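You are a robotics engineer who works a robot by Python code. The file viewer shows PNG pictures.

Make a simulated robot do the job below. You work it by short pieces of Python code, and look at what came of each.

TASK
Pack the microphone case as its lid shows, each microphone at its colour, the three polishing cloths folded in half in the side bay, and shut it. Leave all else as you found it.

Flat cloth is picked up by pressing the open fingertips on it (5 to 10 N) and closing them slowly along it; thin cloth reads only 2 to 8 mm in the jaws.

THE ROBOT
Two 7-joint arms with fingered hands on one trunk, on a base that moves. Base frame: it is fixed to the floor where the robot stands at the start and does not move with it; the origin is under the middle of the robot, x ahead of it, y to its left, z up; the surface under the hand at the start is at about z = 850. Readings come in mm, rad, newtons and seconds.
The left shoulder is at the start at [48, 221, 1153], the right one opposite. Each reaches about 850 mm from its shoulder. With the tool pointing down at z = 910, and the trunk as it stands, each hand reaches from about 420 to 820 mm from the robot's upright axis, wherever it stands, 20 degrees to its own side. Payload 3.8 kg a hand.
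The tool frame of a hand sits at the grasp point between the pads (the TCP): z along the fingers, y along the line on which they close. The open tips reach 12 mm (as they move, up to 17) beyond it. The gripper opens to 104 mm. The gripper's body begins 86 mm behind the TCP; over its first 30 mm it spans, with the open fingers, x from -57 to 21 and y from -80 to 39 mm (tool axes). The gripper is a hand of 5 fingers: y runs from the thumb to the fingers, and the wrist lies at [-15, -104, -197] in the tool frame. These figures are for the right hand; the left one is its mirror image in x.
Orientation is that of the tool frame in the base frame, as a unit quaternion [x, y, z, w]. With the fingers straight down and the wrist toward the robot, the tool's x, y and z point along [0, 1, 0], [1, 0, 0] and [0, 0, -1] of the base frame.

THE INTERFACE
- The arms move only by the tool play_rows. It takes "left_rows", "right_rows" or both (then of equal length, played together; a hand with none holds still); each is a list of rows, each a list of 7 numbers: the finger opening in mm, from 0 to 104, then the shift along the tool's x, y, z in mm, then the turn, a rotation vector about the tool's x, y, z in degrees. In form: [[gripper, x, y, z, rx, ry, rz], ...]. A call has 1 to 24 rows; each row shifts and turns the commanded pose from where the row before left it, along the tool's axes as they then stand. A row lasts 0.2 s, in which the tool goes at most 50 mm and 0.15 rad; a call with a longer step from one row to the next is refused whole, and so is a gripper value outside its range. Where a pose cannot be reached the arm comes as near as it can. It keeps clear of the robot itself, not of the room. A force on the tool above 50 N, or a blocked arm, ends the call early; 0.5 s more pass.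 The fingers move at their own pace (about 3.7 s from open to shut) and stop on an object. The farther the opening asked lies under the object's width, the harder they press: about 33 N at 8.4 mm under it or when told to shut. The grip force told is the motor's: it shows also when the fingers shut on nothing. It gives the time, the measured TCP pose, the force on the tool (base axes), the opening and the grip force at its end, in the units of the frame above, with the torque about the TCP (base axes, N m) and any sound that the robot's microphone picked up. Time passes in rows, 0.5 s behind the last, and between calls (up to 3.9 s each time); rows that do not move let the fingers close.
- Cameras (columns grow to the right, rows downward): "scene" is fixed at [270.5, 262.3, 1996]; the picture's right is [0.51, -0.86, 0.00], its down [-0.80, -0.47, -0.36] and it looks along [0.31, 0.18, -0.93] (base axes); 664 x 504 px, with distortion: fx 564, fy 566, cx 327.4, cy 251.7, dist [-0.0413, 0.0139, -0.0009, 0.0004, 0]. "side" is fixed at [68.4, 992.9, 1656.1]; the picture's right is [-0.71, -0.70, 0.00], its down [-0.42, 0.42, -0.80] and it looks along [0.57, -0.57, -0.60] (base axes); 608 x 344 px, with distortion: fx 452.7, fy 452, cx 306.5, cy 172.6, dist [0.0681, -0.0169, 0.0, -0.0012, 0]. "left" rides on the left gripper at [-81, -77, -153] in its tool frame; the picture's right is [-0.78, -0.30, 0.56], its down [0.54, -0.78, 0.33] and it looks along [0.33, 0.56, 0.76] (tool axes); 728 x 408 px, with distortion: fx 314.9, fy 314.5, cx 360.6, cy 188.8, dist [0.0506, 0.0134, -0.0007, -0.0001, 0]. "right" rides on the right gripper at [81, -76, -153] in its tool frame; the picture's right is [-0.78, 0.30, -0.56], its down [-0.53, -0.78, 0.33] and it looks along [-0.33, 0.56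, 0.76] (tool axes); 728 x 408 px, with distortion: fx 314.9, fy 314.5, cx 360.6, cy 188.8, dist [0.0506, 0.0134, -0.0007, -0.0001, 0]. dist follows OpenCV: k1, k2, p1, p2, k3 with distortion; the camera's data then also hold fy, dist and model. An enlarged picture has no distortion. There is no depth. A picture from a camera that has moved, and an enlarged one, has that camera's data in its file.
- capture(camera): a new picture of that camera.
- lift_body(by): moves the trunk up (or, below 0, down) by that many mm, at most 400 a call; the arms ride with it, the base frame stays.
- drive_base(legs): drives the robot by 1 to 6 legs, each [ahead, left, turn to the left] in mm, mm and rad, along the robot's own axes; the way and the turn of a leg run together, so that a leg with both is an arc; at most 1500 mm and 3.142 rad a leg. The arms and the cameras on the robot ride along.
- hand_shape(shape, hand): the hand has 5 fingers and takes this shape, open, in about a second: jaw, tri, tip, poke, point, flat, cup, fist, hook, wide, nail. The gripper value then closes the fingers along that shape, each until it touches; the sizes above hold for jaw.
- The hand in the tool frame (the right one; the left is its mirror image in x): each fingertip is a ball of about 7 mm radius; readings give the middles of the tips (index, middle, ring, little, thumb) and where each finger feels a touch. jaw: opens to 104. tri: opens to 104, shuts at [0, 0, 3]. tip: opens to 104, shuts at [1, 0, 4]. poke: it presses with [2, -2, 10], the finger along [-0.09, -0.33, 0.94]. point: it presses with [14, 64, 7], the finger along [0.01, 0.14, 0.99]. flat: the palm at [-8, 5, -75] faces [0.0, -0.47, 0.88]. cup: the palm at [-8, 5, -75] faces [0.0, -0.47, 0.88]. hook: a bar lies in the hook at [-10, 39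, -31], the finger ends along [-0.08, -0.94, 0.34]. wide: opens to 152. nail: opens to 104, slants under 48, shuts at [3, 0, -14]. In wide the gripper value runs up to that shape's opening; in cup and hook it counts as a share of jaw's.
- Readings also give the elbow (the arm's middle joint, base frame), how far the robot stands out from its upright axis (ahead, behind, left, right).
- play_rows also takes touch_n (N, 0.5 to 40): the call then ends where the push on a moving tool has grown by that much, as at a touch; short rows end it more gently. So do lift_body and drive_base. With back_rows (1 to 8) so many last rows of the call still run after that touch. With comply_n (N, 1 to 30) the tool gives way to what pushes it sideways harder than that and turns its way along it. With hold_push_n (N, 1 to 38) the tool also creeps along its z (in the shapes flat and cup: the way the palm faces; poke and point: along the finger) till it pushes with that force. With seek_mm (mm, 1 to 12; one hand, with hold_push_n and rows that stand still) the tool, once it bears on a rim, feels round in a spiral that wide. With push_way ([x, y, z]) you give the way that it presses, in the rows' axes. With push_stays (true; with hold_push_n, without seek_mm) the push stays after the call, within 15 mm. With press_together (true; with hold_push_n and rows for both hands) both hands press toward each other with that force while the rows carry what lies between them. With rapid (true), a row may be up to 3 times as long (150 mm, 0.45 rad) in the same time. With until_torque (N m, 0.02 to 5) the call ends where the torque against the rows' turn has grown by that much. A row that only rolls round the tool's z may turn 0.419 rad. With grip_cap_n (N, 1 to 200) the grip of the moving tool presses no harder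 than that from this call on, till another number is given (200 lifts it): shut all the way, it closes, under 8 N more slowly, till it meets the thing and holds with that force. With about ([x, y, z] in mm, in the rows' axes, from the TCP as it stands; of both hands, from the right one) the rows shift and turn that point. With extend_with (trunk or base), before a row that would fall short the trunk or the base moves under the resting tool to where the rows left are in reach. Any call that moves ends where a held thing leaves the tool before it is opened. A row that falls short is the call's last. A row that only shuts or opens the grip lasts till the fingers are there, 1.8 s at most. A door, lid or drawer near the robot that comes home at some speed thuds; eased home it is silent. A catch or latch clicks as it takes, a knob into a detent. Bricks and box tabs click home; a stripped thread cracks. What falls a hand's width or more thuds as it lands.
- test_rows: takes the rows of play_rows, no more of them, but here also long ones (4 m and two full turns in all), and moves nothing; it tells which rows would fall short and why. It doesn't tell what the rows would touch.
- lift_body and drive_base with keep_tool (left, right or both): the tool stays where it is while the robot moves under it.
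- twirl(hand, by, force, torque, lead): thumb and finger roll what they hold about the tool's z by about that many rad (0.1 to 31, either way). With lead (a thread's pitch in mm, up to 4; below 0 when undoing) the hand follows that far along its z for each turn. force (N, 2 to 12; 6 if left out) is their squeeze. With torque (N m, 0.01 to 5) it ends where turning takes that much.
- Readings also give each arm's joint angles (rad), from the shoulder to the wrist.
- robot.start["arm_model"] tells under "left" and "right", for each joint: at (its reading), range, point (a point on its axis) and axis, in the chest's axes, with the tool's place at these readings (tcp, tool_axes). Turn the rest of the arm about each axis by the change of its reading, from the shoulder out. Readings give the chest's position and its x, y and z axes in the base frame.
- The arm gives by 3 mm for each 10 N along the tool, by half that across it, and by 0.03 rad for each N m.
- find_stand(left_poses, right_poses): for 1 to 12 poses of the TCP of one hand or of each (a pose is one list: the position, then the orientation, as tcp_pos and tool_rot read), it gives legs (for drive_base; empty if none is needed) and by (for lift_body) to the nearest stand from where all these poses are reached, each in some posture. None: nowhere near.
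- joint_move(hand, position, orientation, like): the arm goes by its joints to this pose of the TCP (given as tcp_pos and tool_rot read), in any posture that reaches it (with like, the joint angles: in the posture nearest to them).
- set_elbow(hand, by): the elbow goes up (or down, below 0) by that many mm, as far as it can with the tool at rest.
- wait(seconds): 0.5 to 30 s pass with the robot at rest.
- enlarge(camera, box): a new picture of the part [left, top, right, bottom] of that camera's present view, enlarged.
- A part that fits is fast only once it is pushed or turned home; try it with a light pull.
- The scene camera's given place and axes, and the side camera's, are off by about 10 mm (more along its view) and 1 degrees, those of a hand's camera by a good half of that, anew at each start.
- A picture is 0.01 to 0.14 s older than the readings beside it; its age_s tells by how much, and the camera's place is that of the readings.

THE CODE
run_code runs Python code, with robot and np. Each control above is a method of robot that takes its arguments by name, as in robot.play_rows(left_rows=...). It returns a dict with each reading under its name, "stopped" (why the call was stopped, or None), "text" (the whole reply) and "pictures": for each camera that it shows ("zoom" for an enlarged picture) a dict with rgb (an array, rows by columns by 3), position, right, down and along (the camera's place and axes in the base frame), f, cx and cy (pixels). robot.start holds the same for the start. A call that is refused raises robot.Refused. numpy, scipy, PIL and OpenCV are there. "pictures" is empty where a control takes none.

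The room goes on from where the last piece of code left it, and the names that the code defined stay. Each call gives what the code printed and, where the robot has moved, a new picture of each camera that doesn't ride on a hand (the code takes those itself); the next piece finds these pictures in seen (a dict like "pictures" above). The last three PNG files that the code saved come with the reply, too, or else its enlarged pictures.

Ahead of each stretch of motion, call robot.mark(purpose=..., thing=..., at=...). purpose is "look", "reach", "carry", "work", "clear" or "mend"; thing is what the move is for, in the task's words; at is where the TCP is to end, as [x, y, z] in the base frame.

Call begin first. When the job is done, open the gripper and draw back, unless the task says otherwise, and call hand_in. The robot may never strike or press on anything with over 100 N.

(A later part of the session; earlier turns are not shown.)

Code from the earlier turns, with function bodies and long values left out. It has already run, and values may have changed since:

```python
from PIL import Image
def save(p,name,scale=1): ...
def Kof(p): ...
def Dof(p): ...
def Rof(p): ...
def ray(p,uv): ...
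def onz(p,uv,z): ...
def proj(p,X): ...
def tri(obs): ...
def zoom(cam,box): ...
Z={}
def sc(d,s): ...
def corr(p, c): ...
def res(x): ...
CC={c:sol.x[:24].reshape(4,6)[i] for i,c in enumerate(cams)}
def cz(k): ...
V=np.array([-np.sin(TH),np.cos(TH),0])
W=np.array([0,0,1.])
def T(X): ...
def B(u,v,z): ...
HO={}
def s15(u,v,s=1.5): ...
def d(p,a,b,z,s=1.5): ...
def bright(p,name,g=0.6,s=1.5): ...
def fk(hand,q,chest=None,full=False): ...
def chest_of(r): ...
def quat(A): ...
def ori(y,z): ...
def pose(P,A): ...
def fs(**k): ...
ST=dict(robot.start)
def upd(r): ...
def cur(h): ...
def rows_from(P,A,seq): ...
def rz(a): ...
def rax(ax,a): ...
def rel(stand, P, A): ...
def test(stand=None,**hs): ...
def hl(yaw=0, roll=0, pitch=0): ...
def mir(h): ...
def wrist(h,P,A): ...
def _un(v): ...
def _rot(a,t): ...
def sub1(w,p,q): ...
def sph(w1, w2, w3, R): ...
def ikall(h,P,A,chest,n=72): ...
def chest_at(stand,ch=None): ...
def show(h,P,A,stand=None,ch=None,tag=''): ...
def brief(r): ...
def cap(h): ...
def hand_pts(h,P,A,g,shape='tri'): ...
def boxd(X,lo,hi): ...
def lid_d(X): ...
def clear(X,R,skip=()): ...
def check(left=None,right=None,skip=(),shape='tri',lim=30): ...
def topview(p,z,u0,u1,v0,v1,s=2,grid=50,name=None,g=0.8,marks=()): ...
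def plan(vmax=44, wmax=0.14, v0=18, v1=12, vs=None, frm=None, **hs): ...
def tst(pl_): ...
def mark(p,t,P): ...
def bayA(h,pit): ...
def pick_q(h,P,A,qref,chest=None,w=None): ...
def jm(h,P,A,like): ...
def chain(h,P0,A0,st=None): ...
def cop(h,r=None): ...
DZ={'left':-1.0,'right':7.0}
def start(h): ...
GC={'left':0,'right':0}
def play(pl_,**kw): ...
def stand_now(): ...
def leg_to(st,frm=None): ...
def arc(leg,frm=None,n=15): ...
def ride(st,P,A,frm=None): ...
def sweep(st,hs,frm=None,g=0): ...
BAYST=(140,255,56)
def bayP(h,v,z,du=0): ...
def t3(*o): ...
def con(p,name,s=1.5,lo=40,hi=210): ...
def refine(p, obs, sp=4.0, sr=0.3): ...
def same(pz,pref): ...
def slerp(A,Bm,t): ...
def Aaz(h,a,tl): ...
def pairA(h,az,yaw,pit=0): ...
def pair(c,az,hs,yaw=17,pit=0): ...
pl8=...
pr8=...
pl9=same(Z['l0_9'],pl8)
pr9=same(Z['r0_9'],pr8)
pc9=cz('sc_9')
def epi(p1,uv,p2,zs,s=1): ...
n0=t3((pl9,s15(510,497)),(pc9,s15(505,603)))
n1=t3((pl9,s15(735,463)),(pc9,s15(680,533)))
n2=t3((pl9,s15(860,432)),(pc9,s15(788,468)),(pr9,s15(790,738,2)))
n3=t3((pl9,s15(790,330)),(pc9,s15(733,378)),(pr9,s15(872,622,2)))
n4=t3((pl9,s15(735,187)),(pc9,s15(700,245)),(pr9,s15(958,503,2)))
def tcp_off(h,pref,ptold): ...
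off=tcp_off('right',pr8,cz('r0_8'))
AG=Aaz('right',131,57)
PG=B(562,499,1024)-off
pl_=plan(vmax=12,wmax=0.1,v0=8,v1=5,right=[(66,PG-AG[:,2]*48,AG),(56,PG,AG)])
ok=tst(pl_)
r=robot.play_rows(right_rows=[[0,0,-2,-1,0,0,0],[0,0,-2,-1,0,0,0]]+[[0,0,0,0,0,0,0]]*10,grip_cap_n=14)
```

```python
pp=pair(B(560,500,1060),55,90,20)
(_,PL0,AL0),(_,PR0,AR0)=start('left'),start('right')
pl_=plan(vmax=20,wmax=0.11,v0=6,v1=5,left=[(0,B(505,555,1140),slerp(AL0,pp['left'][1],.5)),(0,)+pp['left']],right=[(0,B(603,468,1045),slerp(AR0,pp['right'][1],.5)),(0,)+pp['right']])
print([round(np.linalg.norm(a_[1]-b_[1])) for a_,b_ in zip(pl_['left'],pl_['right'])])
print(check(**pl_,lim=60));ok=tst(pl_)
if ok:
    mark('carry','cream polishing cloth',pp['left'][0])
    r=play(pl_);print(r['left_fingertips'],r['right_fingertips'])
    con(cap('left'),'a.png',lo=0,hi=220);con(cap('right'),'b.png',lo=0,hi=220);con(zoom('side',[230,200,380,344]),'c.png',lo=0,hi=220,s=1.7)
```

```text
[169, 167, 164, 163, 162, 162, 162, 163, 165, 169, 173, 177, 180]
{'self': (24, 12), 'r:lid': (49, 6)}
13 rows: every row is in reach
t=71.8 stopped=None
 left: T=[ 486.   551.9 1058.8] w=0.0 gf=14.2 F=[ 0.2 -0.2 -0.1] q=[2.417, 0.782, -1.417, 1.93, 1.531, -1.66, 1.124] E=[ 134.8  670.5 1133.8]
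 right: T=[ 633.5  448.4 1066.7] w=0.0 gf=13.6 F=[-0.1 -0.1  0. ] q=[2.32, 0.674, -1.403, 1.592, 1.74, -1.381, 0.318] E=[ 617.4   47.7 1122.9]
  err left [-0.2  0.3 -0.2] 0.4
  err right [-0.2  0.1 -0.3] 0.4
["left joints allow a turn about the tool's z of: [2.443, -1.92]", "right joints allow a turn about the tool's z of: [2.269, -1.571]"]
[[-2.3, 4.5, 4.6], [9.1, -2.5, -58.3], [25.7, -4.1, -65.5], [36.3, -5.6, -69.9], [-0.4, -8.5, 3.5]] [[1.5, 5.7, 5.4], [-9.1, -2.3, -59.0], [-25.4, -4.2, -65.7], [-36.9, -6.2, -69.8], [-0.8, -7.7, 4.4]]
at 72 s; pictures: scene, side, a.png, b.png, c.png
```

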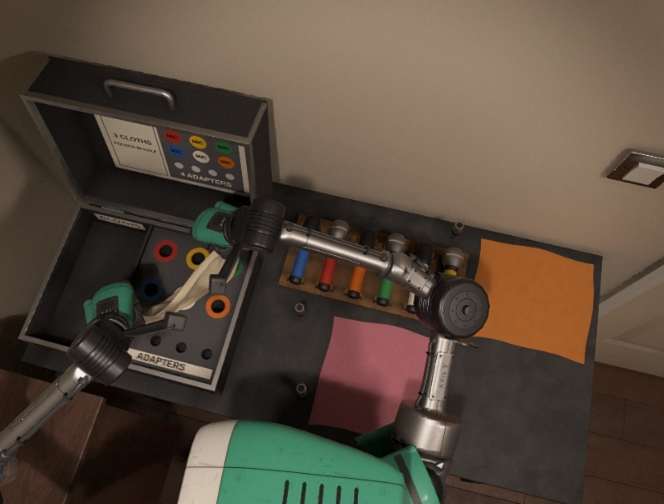

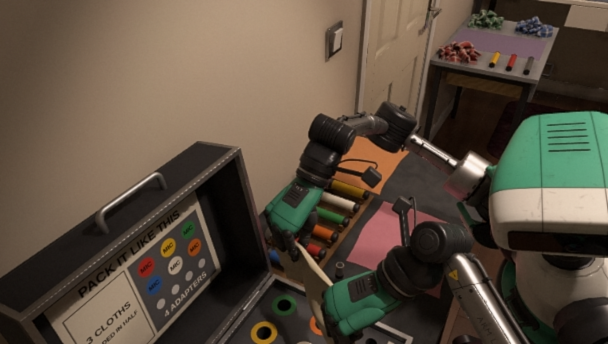

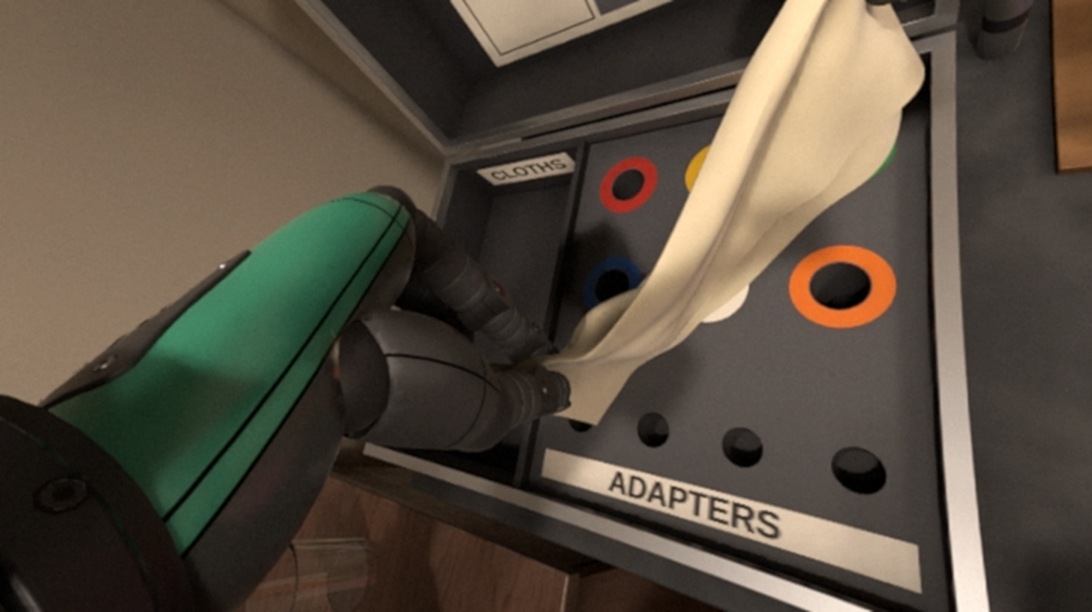

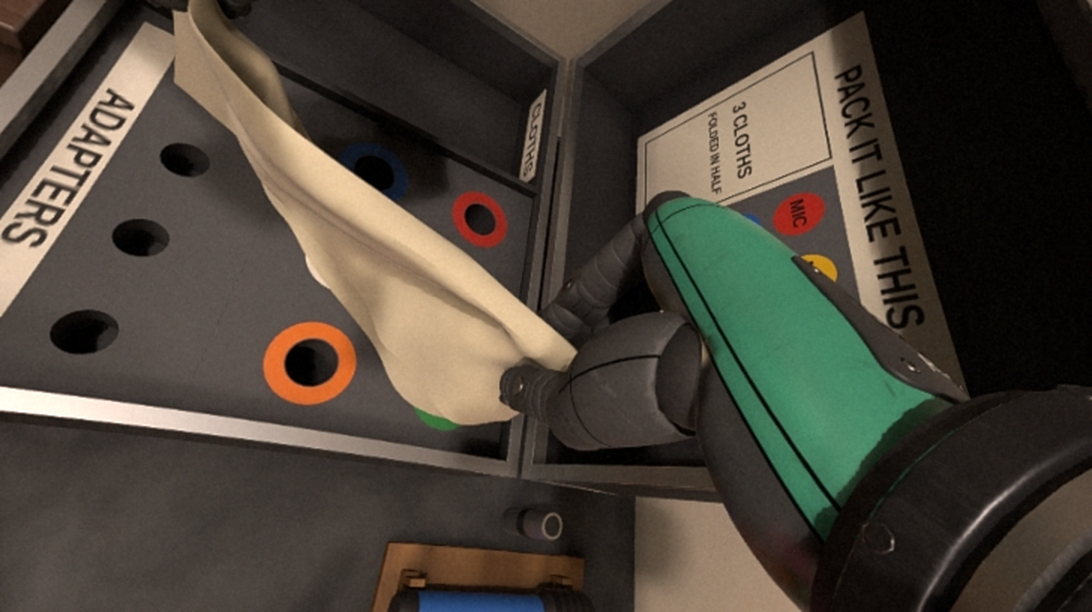

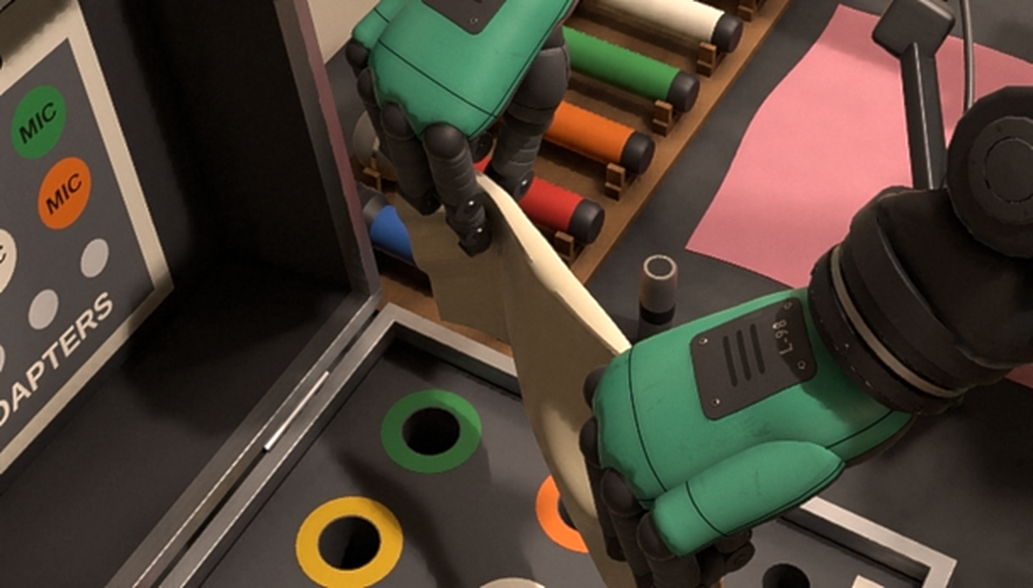

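```python
lg=sweep(BAYST,{h:cur(h) for h in('left','right')})
mark('carry','cream polishing cloth',bayP('left',755,885))
r=robot.drive_base(legs=[lg]);brief(r);print(stand_now())
if not r['stopped']:
    pp=pair(B(548,715,1035),90,93,18,-8)
    pl_=plan(vmax=25,wmax=0.11,v0=8,v1=5,left=[(0,)+pp['left']],right=[(0,)+pp['right']])
    print([round(np.linalg.norm(a_[1]-b_[1])) for a_,b_ in zip(pl_['left'],pl_['right'])])
    print(check(**pl_,lim=60));ok=tst(pl_)
    if ok:
        r=play(pl_);print(r['left_fingertips'],r['right_fingertips'])
        Z['l0_10']=cap('left');Z['r0_10']=cap('right')
        con(Z['l0_10'],'a.png',lo=0,hi=200);con(Z['r0_10'],'b.png',lo=0,hi=200);con(zoom('scene',[20,170,260,400]),'c.png',lo=0,hi=200,s=1.4)
```

```text
leg [64.2 57.2  0.3]
{'r:lid': (65, 0), 'self': (24, 14)}
base max v 561.0 to leg 226.0
t=74.2 stopped=None
 left: T=[ 338.1  734.6 1058.6] w=0.0 gf=14.2 F=[-0.1  0.   0.1] q=[2.417, 0.782, -1.417, 1.93, 1.531, -1.66, 1.124] E=[ -31.8  725.1 1134.1]
 right: T=[ 512.   688.1 1066.1] w=0.0 gf=14.1 F=[-0.1 -0.1  0.1] q=[2.318, 0.674, -1.405, 1.592, 1.74, -1.379, 0.319] E=[ 634.1  305.  1123. ]
(np.float64(138.27590747409423), np.float64(256.5429075461174), np.float64(55.647837052813664))
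[180, 180, 181, 182, 183, 184, 186, 186]
{'self': (22, 4), 'r:lid': (17, 7)}
8 rows: every row is in reach
t=77.2 stopped=None
 left: T=[ 455.   715.1 1034.1] w=0.0 gf=13.7 F=[ 0.2 -0.1 -0.3] q=[2.436, 0.309, -1.569, 1.656, 1.319, -1.749, 1.527] E=[ 100.   698.3 1163.1]
 right: T=[ 641.2  715.1 1042.1] w=0.0 gf=14.4 F=[-0.2  0.1 -0.1] q=[2.145, 0.742, -1.33, 1.276, 1.852, -1.267, -0.337] E=[ 650.3  299.4 1079.1]
  err left [0.  0.1 0.1] 0.3
  err right [0.2 0.1 0.1] 0.3
["left joints allow a turn about the tool's z of: [2.793, -1.396]", "right joints allow a turn about the tool's z of: [2.618, -0.873]"]
[[-2.3, 4.5, 4.6], [9.1, -2.5, -58.3], [25.7, -4.1, -65.5], [36.3, -5.6, -69.9], [0.5, -10.5, 4.5]] [[1.8, 4.7, 4.5], [-9.1, -2.3, -59.0], [-25.4, -4.2, -65.7], [-36.9, -6.2, -69.8], [-1.1, -8.6, 3.6]]
at 77 s; pictures: scene, side, a.png, b.png, c.png
```

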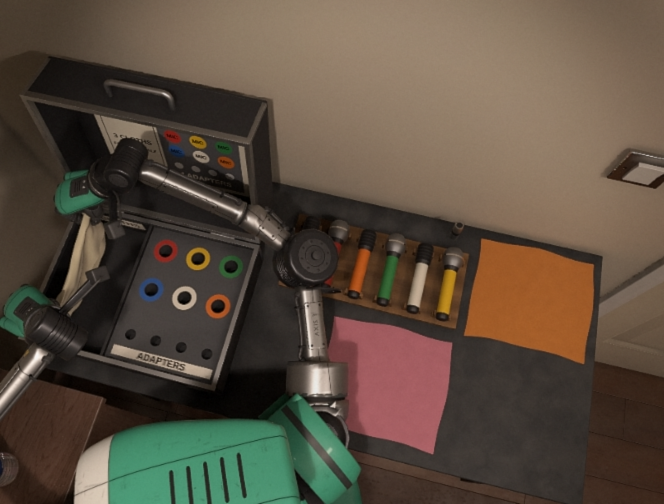

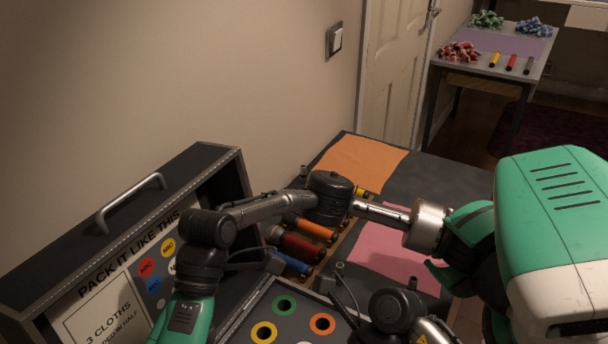

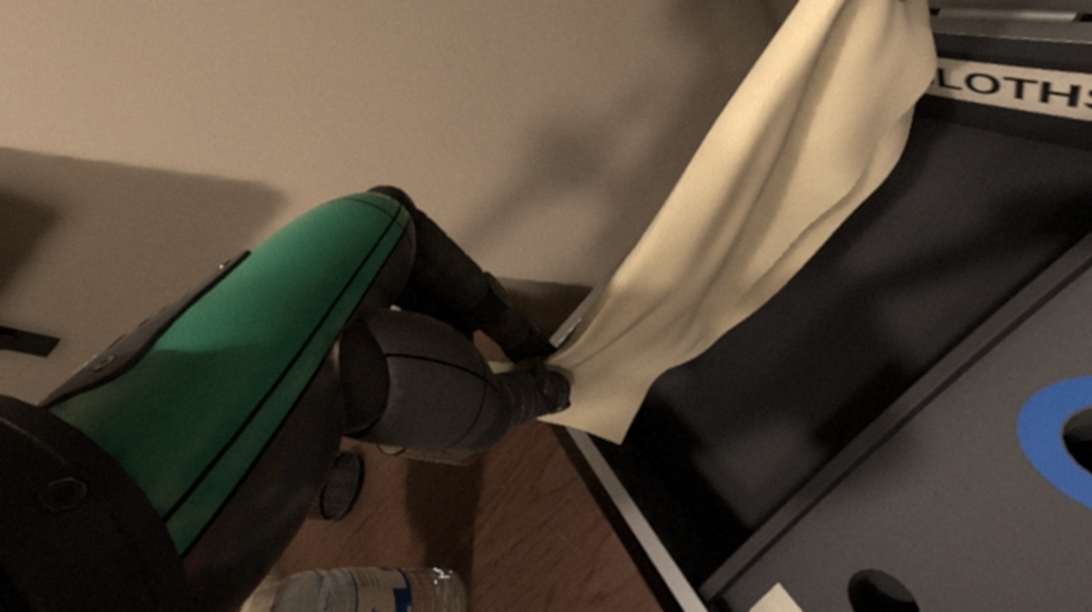

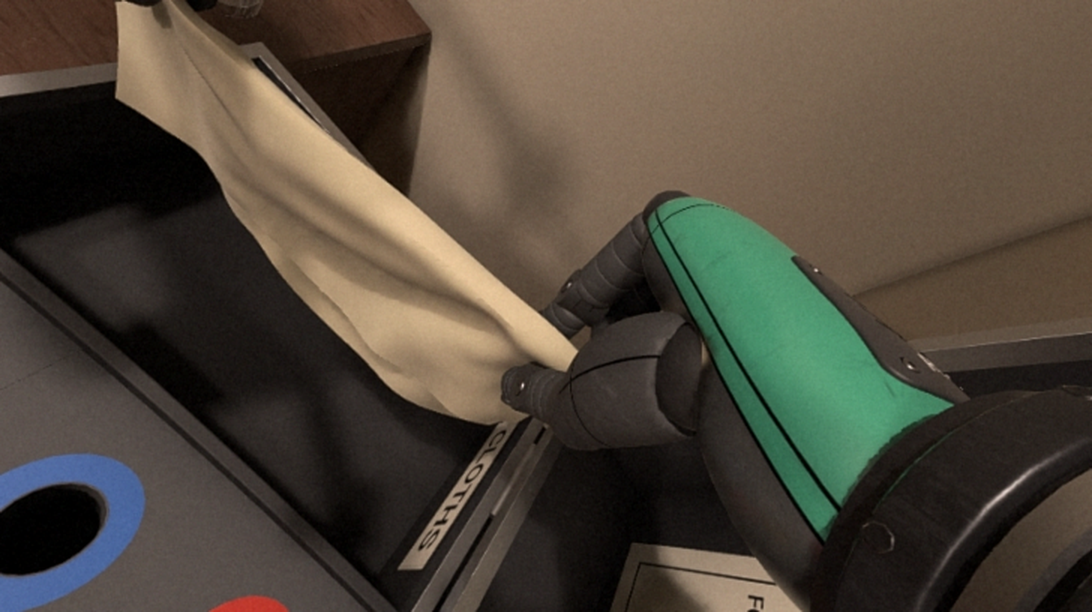

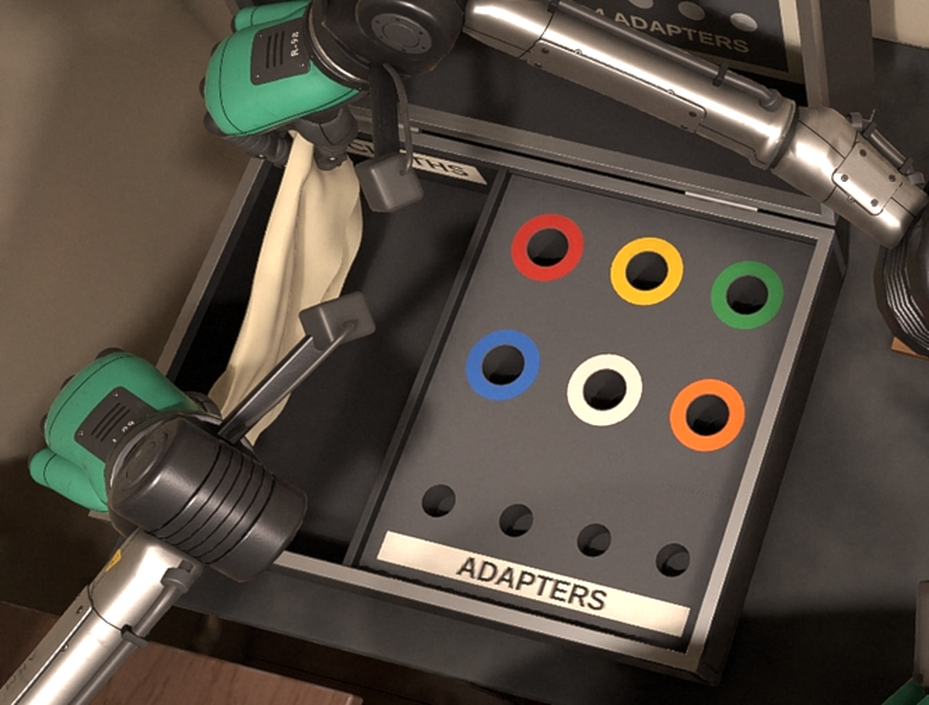

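```python
pl10=cz('l0_10');pr10=corr(cz('r0_10'),np.zeros(6));pr10['position']=pr10['position']+B(3,0,-6)
print('NL');t3((pl10,s15(622,444)),(pr10,s15(115,96)))
print('kink');t3((pl10,s15(665,372)),(pr10,s15(200,155)))
def onv(p,uv,v): o,d_=ray(p,uv);return T(o+d_*(v-o@V)/(d_@V))
for uv in[(760,305),(880,187),(920,100)]: print('L',onv(pl10,s15(*uv),718),onv(pl10,s15(*uv),728))
for uv in[(285,280),(395,395),(480,424)]: print('R',onv(pr10,s15(*uv),718),onv(pr10,s15(*uv),728))
print('blue',T(onz(pr10,s15(45,529),915.4)),'h1',T(onz(pl10,s15(882,595),915.4)))
print('floor edge',T(onz(cz('sc_case'),(197,85),852)))
```

```text
NL
[434.3 722.2 933. ] [2.0, 2.0]
kink
[482.5 718.4 957.7] [2.2, 2.2]
L [538.2 718.  942. ] [540.6 728.  923.2]
L [614.4 718.  940.3] [623.  728.  921.4]
L [640.8 718.  968.8] [651.5 728.  952.2]
R [542.1 718.  928.8] [538.2 728.  908.6]
R [623.9 718.  929.2] [626.7 728.  909. ]
R [658.1 718.  972.4] [663.7 728.  955.8]
blue [572.3 604.5 915.4] h1 [476.9 616.9 915.4]
floor edge [694.3 813.7 852. ]
at 77 s; pictures: none, as the robot has not moved
```

```python
def lay_plan(pts,hs,yaw=18,g=0,**kw):
    w={'left':[],'right':[]}
    for u,v,z,pit in pts:
        pp=pair(B(u,v,z),90,hs,yaw,pit)
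        for h in w: w[h].append((g,)+pp[h])
    return plan(**kw,**w)
def true_(pl_): return {h:[(g,P-W*DZ[h],A) for g,P,A in sq] for h,sq in pl_.items()}
pl_=lay_plan([(555,680,995,-3),(560,667,964,0),(561,684,946,1),(561,712,930,2),(561,738,906,3),(561,756,882,4)],93,vmax=14,v0=8,v1=5)
print(check(**true_(pl_),lim=40));ok=tst(pl_)
if ok:
    mark('carry','cream polishing cloth',pl_['left'][-1][1])
    r=play(pl_,touch_n=6);print(r['left_fingertips'],r['right_fingertips'])
    con(cap('left'),'a.png',lo=0,hi=200);con(cap('right'),'b.png',lo=0,hi=200);con(zoom('scene',[0,180,200,380]),'c.png',lo=0,hi=200,s=1.4)
```

```text
{'r:lid': (14, 2), 'self': (22, 1), 'l:foam': (28, 8), 'l:div': (23, 8), 'r:foam': (28, 8), 'r:div': (23, 8), 'l:rimN': (0, 16), 'r:rimF': (7, 16), 'l:rimL': (2, 16), 'l:floor': (15, 16), 'r:rimL': (2, 16), 'r:floor': (15, 16), 'l:table': (22, 16), 'r:table': (22, 16)}
17 rows: every row is in reach
t=86.3 stopped=None
 left: T=[467.2 756.  881.2] w=0.0 gf=14.2 F=[ 0.5  0.2 -0.4] q=[2.143, 0.387, -1.676, 1.637, 1.236, -1.51, 1.555] E=[  96.1  732.6 1085. ]
 right: T=[654.  755.3 888.7] w=0.0 gf=14.7 F=[-0.1  0.1  0.4] q=[1.944, 0.545, -1.422, 1.014, 1.792, -1.241, -0.456] E=[ 630.4  358.8 1035.8]
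  err left [-0.8 -0.   0.2] 0.3
  err right [-0.  -0.7 -0.3] 0.4
["left joints allow a turn about the tool's z of: [2.618, -1.571]", "right joints allow a turn about the tool's z of: [2.269, -0.349]"]
[[-2.3, 4.5, 4.6], [9.1, -2.5, -58.3], [25.7, -4.1, -65.5], [36.3, -5.6, -69.9], [0.1, -8.9, 3.7]] [[1.8, 4.7, 4.5], [-9.1, -2.3, -59.0], [-25.4, -4.2, -65.7], [-36.9, -6.2, -69.8], [-1.1, -8.6, 3.6]]
at 86 s; pictures: scene, side, a.png, b.png, c.png
```

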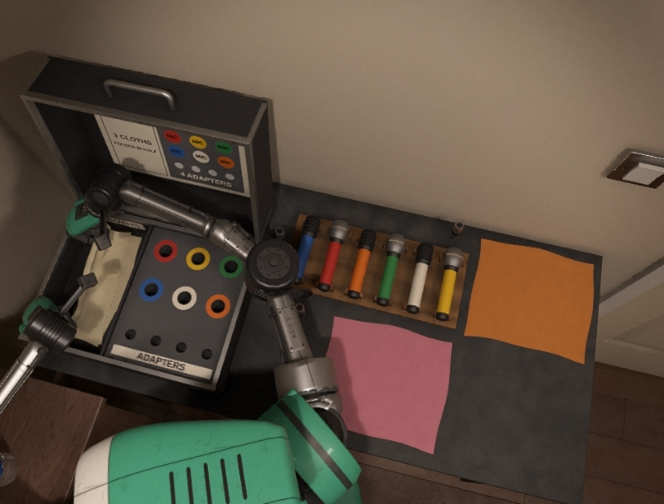

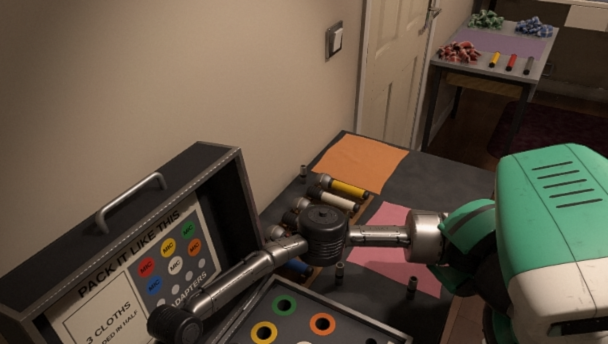

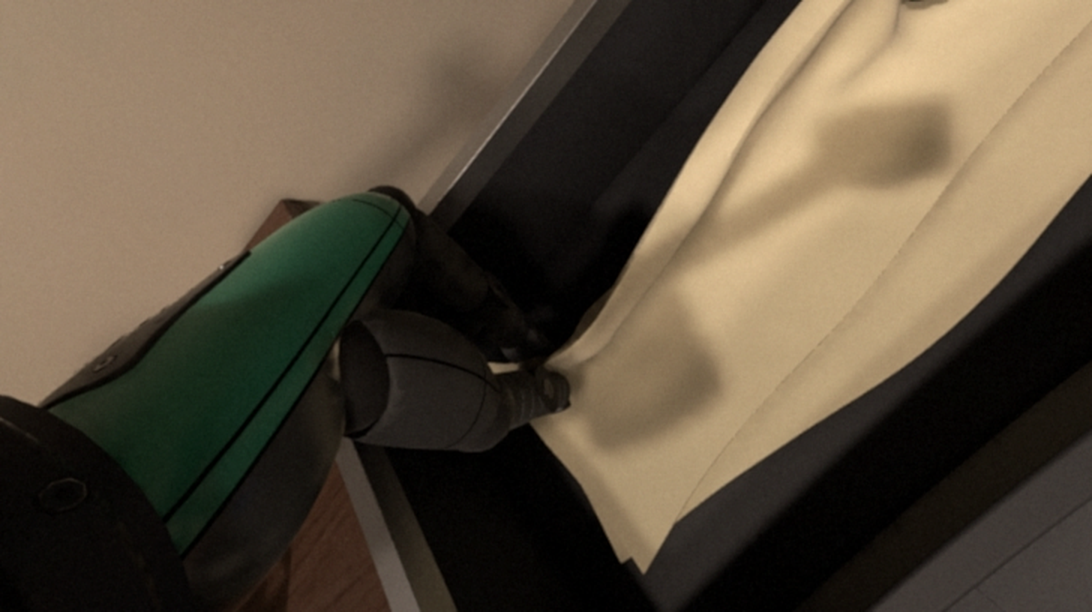

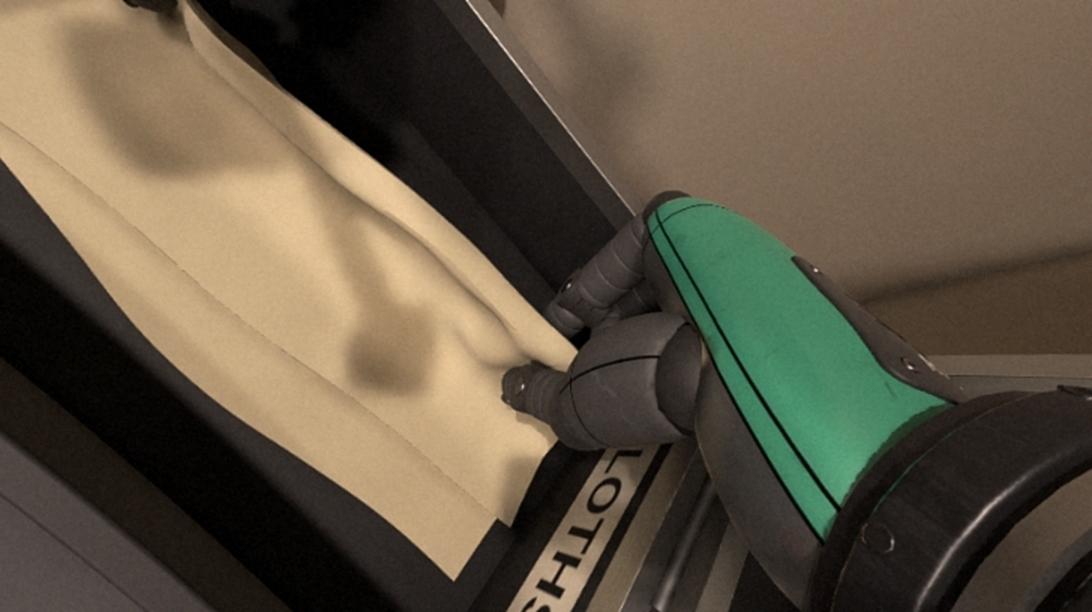

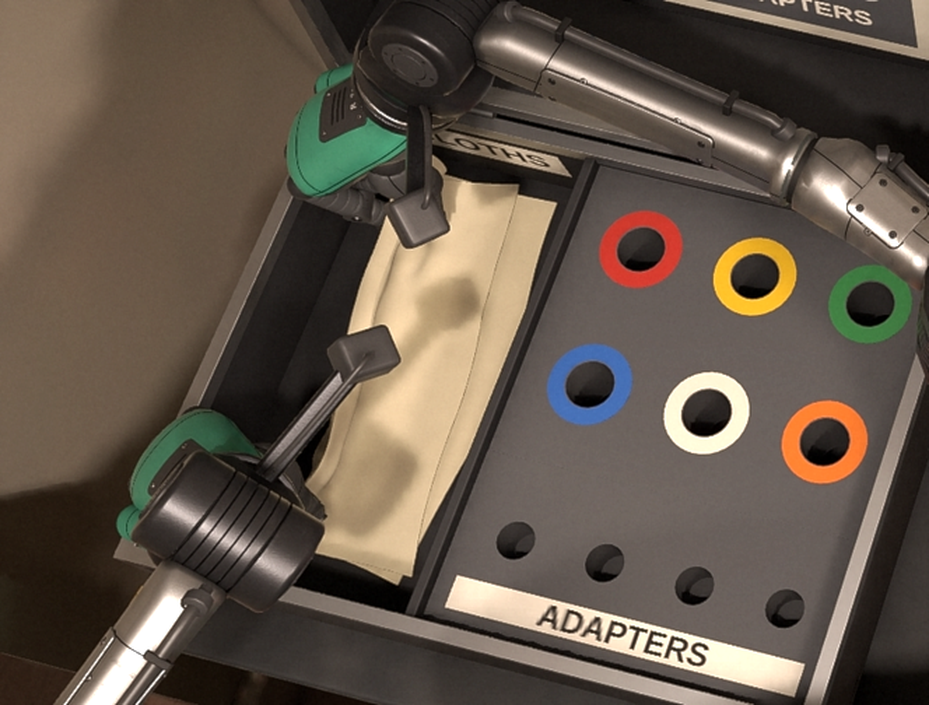

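```python
Z['sc_11']=zoom('scene',[20,190,190,370])
topview(cz('sc_11'),856,400,730,620,840,3,name='a.png',grid=20)
Z['r0_11']=cap('right');p=cz('r0_11');p['position']=p['position']+B(2,0,-6)
topview(p,856,400,730,620,840,3,name='b.png',grid=20)
Z['l0_11']=cap('left');topview(cz('l0_11'),856,400,730,620,840,3,name='c.png',grid=20)
I=Image.new('RGB',(1980,990));[I.paste(Image.open(n),(660*i,0)) for i,n in enumerate(('a.png','b.png','c.png'))];I.save('d.png')
import os;[os.remove(n) for n in('a.png','b.png','c.png')]
print('corner z');t3((cz('sc_11'),proj(cz('sc_11'),onz(cz('sc_11'),(0,0),856))*0+proj(cz('sc_11'),onz(p,s15(453,581),856))),(p,s15(453,581)))
```

```text
corner z
[687.9 686.9 856. ] [0.0, 0.0]
at 86 s; pictures: d.png
```

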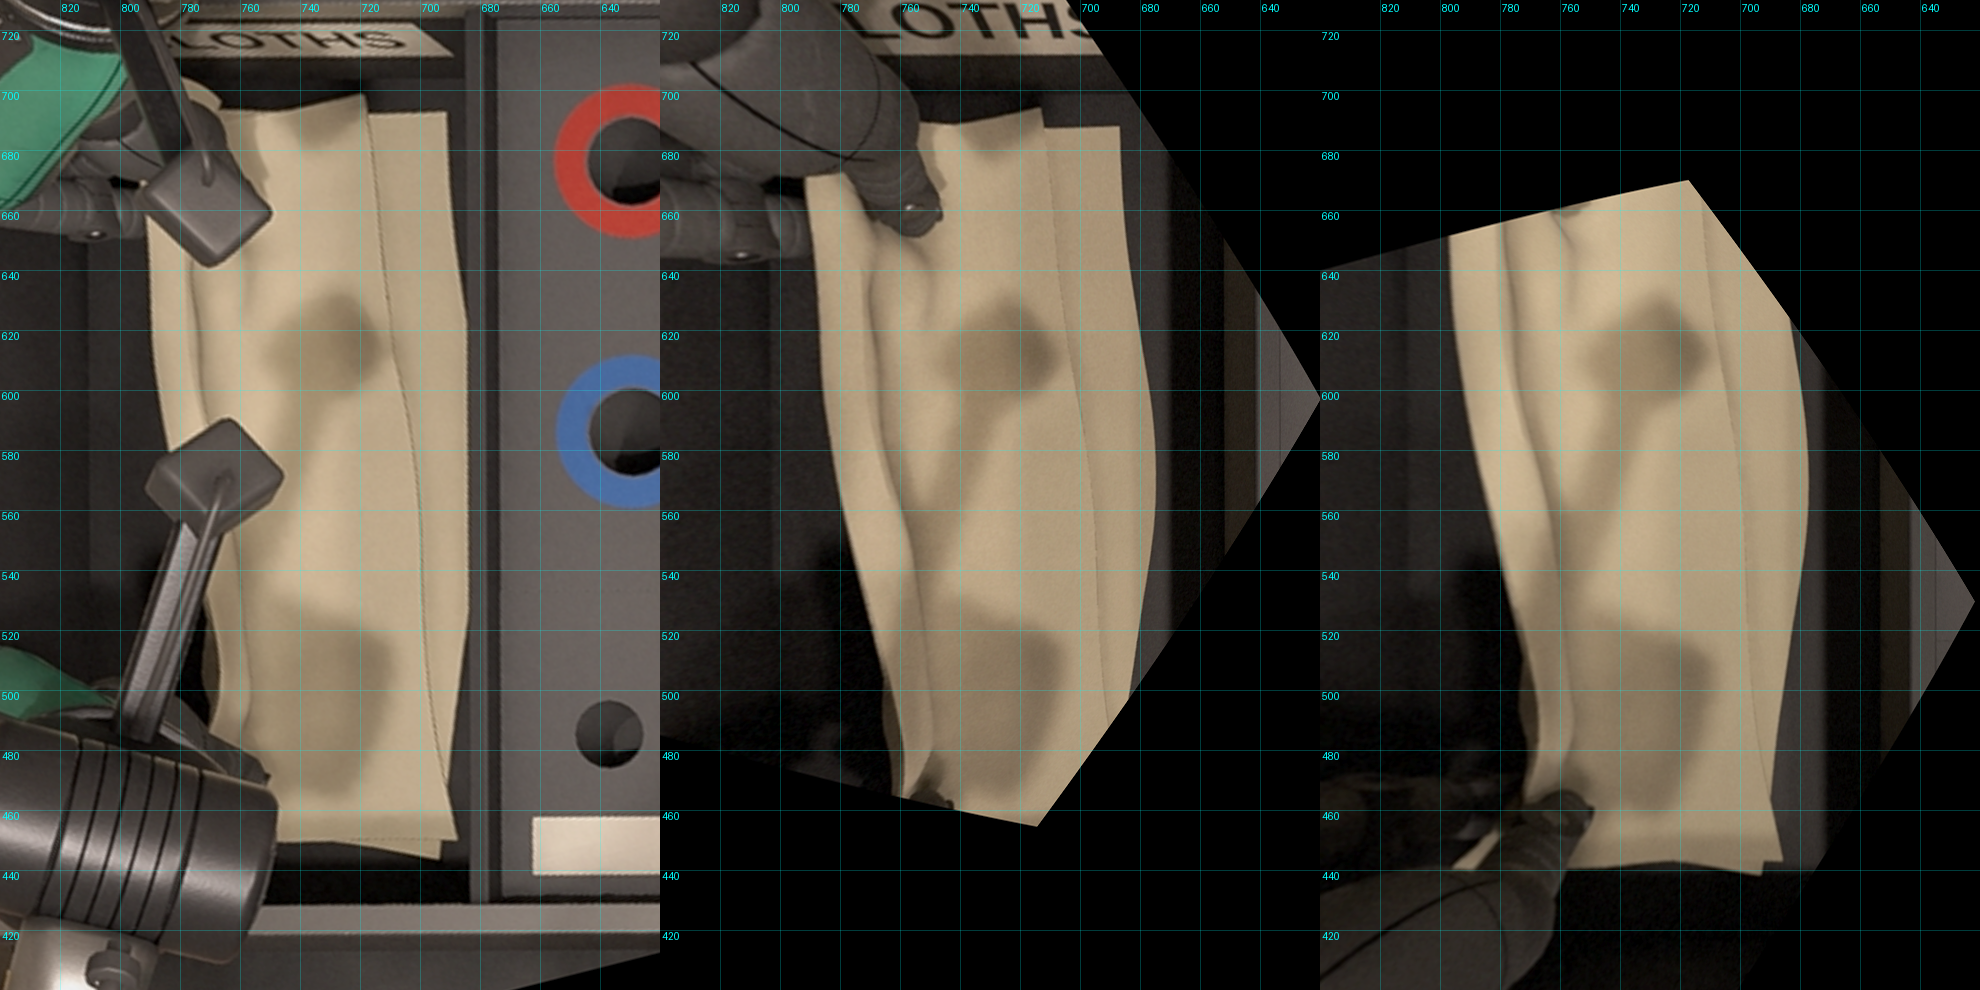

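```python
mark('clear','cream polishing cloth',bayP('left',745,960))
w={h:[] for h in('left','right')}
for g,u,v,z,pit in[(20,561,753,882,4),(22,561,755,900,2),(22,560,757,935,-2),(26,556,745,975,-6)]:
    pp=pair(B(u,v,z),90,93,18,pit)
    for h in w: w[h].append((g,)+pp[h])
first={h:[(8,)+cur(h),(16,cur(h)[0]-V*1.5,cur(h)[1]),w[h][0],w[h][0]] for h in w}
rest=plan(vmax=14,v0=5,v1=8,frm={h:w[h][0] for h in w},**{h:w[h][1:] for h in w})
pl_={h:first[h]+rest[h] for h in w}
print(check(**true_(pl_),lim=15))
r=play(pl_)
Z['sc_12']=zoom('scene',[20,190,190,370]);Z['r0_12']=cap('right');Z['l0_12']=cap('left')
def three(a_,b_,c_,z=866,name='d.png',box=(400,730,620,840),s=2.6):
    ims=[]
    for p in(a_,b_,c_):
        topview(p,z,*box,s,name='t.png',grid=20);ims.append(Image.open('t.png').copy())
    os.remove('t.png');w_=ims[0].width;I=Image.new('RGB',(3*w_,ims[0].height));[I.paste(m,(w_*i,0)) for i,m in enumerate(ims)];I.save(name)
def rfix(p): q=corr(p,CC['right']);q['position']=q['position']+B(3,0,-6);return q
con(Z['r0_12'],'b.png',lo=0,hi=200);con(Z['l0_12'],'a.png',lo=0,hi=200)
three(cz('sc_12'),rfix(Z['r0_12']),cz('l0_12'))
```

```text
{'l:rimL': (2, 0), 'l:rimN': (-1, 1), 'l:floor': (11, 2), 'r:rimL': (3, 0), 'r:rimF': (6, 0), 'r:floor': (11, 2), 'self': (22, 2)}
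t=89.8 stopped=None
 left: T=[464.1 744.7 974.3] w=25.5 gf=0.1 F=[-0.2 -0.2 -0.3] q=[2.335, 0.337, -1.648, 1.656, 1.257, -1.644, 1.534] E=[  99.9  712.7 1134.9]
 right: T=[648.9 744.5 982.4] w=27.4 gf=0.1 F=[-0.1 -0.1 -0.2] q=[2.044, 0.668, -1.349, 1.187, 1.815, -1.21, -0.394] E=[ 645.5  323.6 1058.9]
  err left [ 1.1 -0.3  0.3] 0.4
  err right [-0.1 -0.5  0.4] 0.1
["left joints allow a turn about the tool's z of: [2.793, -1.396]", "right joints allow a turn about the tool's z of: [2.443, -0.698]"]
at 90 s; pictures: scene, side, b.png, a.png, d.png
```

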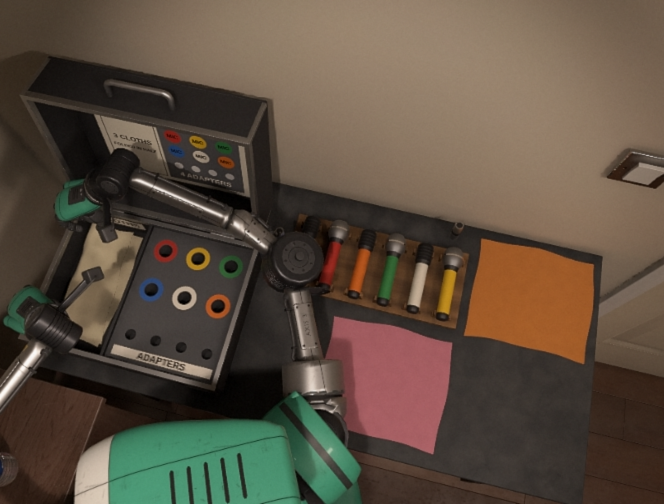

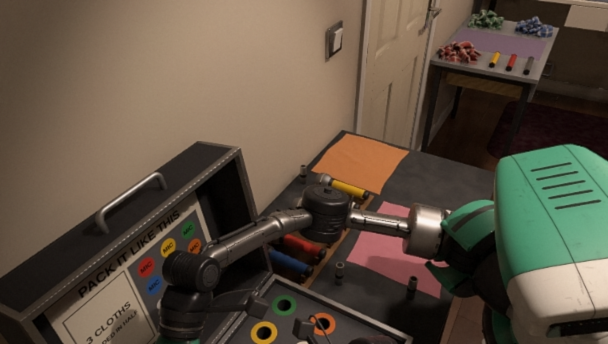

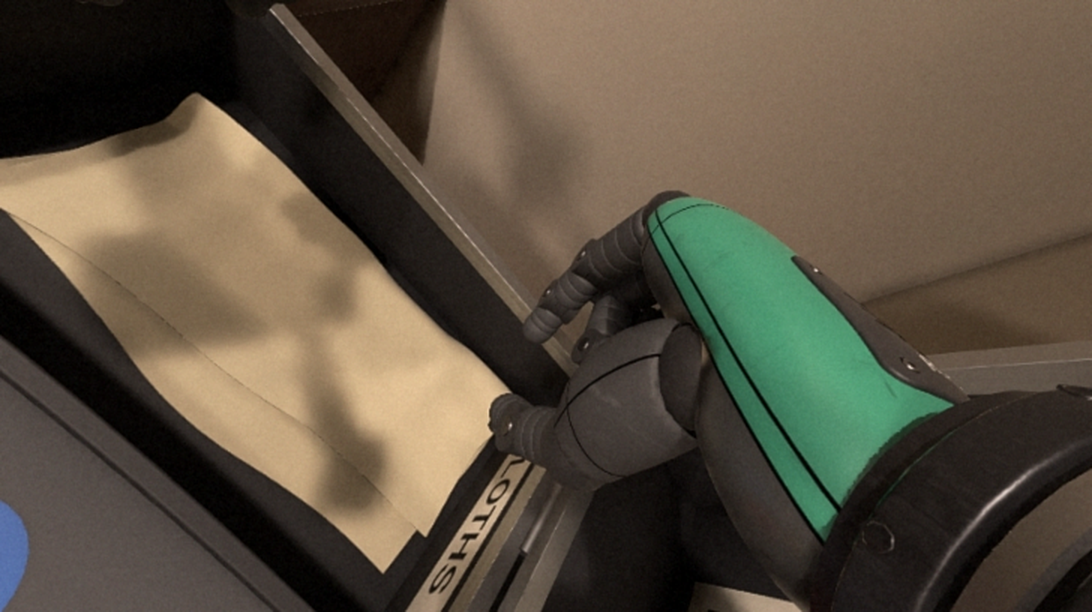

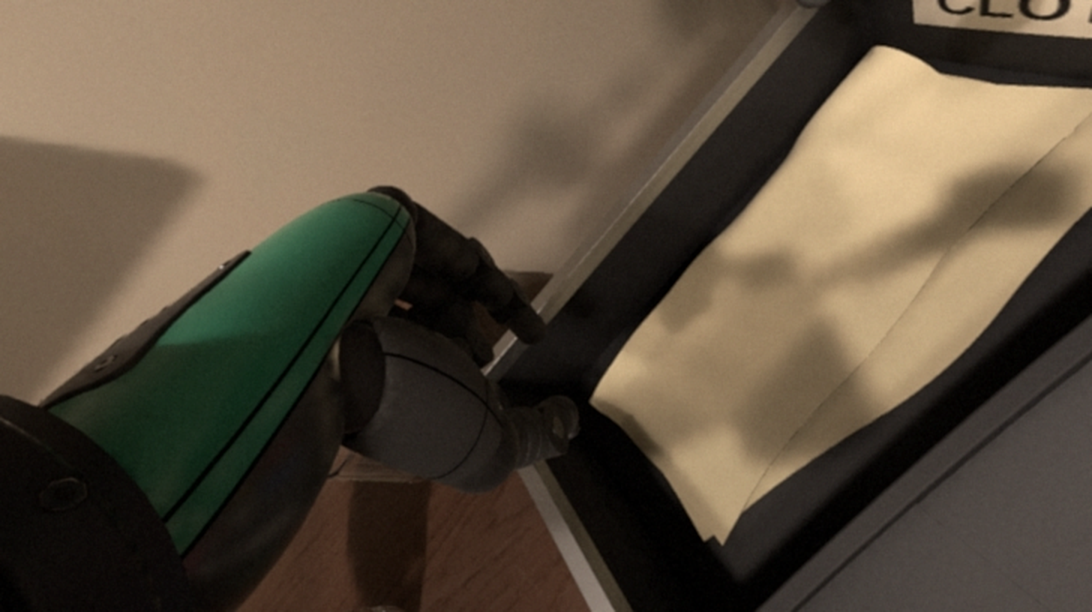

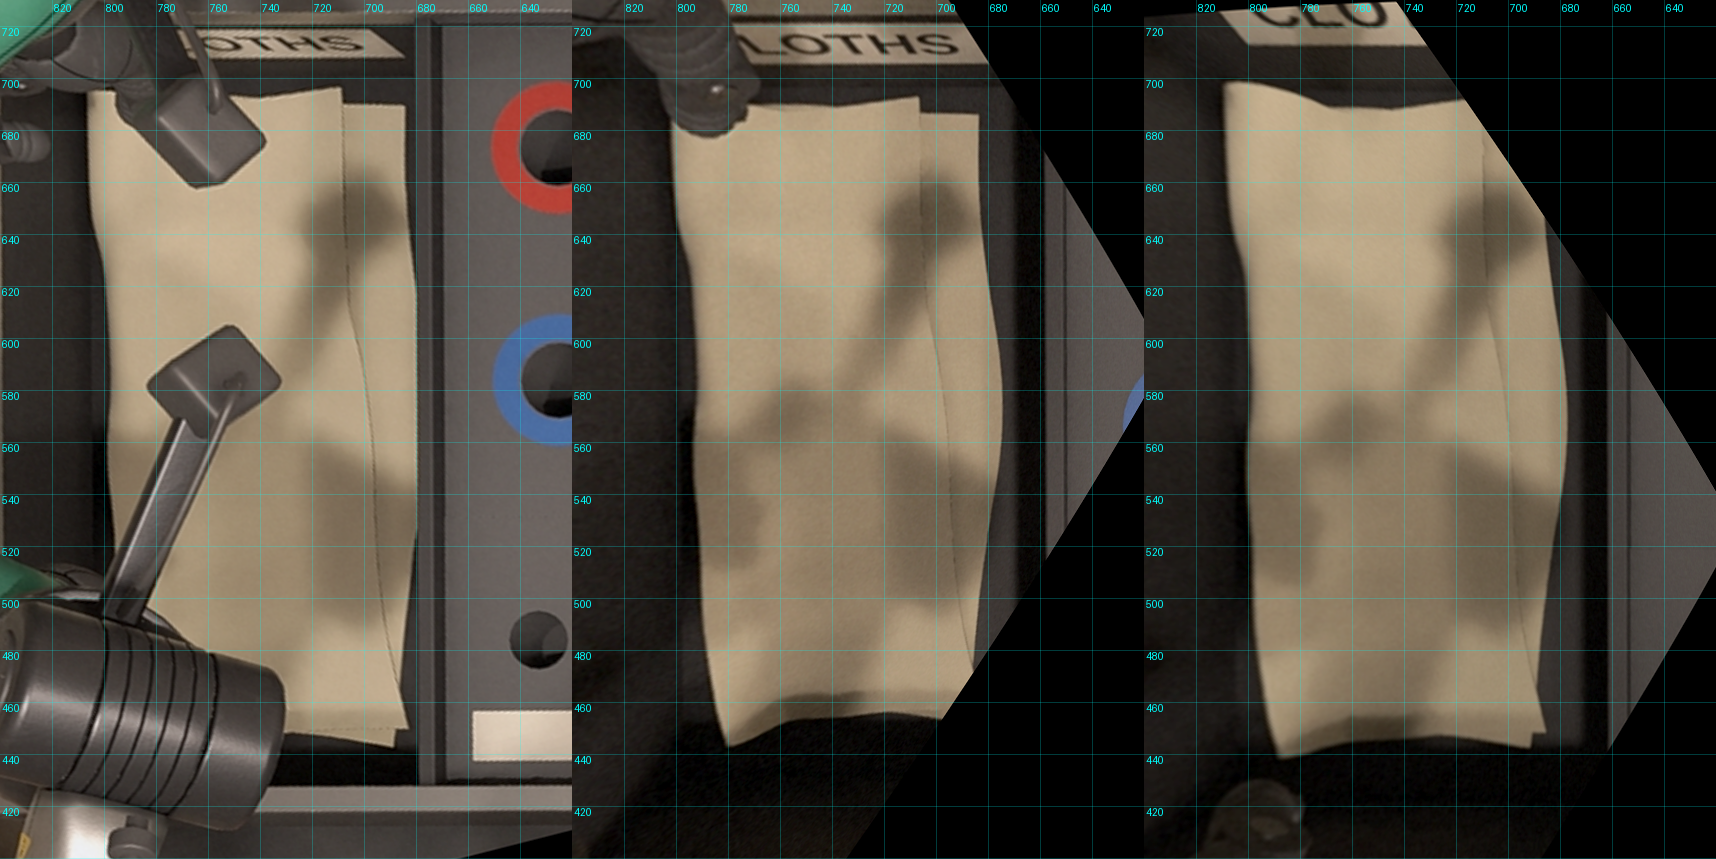

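```python
As=rax(V,-20)@rz(90)@hl(8,0,3)
print(T(As[:,2]))
Ps=B(664,724,893)
pl_=plan(vmax=18,v0=8,v1=5,left=[(35,B(440,735,1010),pairA('left',85,18,-8)),(45,B(420,720,1045),pairA('left',80,18,-8))],right=[(0,B(655,730,935),slerp(cur('right')[1],As,.8)),(0,Ps,As)])
print(check(**true_(pl_),lim=30));print(check(right=[(0,Ps+B(0,-22,-14),As)]));ok=tst(pl_)
if ok:
    mark('work','cream polishing cloth',Ps+B(0,-22,-7))
    r=play(pl_,grip_cap_n=14)
    r=robot.play_rows(right_rows=[[0,0,0,0,0,0,0]]*5,hold_push_n=2.5,push_way=[float(x) for x in cur('right')[1].T@(-W)]);brief(r);print(r['right_mean force'])
    con(cap('right'),'b.png',lo=0,hi=200)
```

```text
[ 0.3 -0.1 -0.9]
{'self': (15, 0), 'r:rimF': (17, 6), 'r:floor': (16, 6), 'r:lid': (27, 6), 'r:table': (23, 6), 'r:div': (29, 6)}
{'r:table': (16, 0), 'r:foam': (10, 0), 'r:rimF': (13, 0), 'r:div': (7, 0), 'r:floor': (9, 0), 'r:lid': (25, 0)}
7 rows: every row is in reach
t=91.8 stopped=None
 left: T=[ 419.2  720.  1045.1] w=44.1 gf=0.0 F=[-0.   0.3 -0.3] q=[2.433, 0.496, -1.524, 1.829, 1.333, -1.669, 1.381] E=[  47.1  714.  1158.1]
 right: T=[663.4 724.5 893. ] w=0.0 gf=2.9 F=[-0.4 -0.3  0.1] q=[2.066, 0.73, -1.606, 1.508, 1.358, -1.129, 0.0] E=[ 651.3  307.4 1057.9]
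  err left [-0.8 -0.   0.1] 0.5
  err right [-0.6  0.5  0. ] 0.2
["left joints allow a turn about the tool's z of: [2.618, -1.745]", "right joints allow a turn about the tool's z of: [2.618, -1.222]"]
t=93.2 stopped=None
 left: T=[ 419.2  720.2 1044.9] w=44.1 gf=0.0 F=[-0.1 -0.1 -0.2] q=[2.433, 0.496, -1.525, 1.827, 1.332, -1.669, 1.381] E=[  48.2  713.9 1158. ]
 right: T=[663.7 724.5 887.6] w=0.0 gf=2.8 F=[-0.2  0.3  0. ] q=[2.058, 0.733, -1.609, 1.511, 1.349, -1.121, 0.003] E=[ 652.   306.1 1055. ]
[-0.17, -0.07, -0.06]
at 94 s; pictures: scene, side, b.png
```

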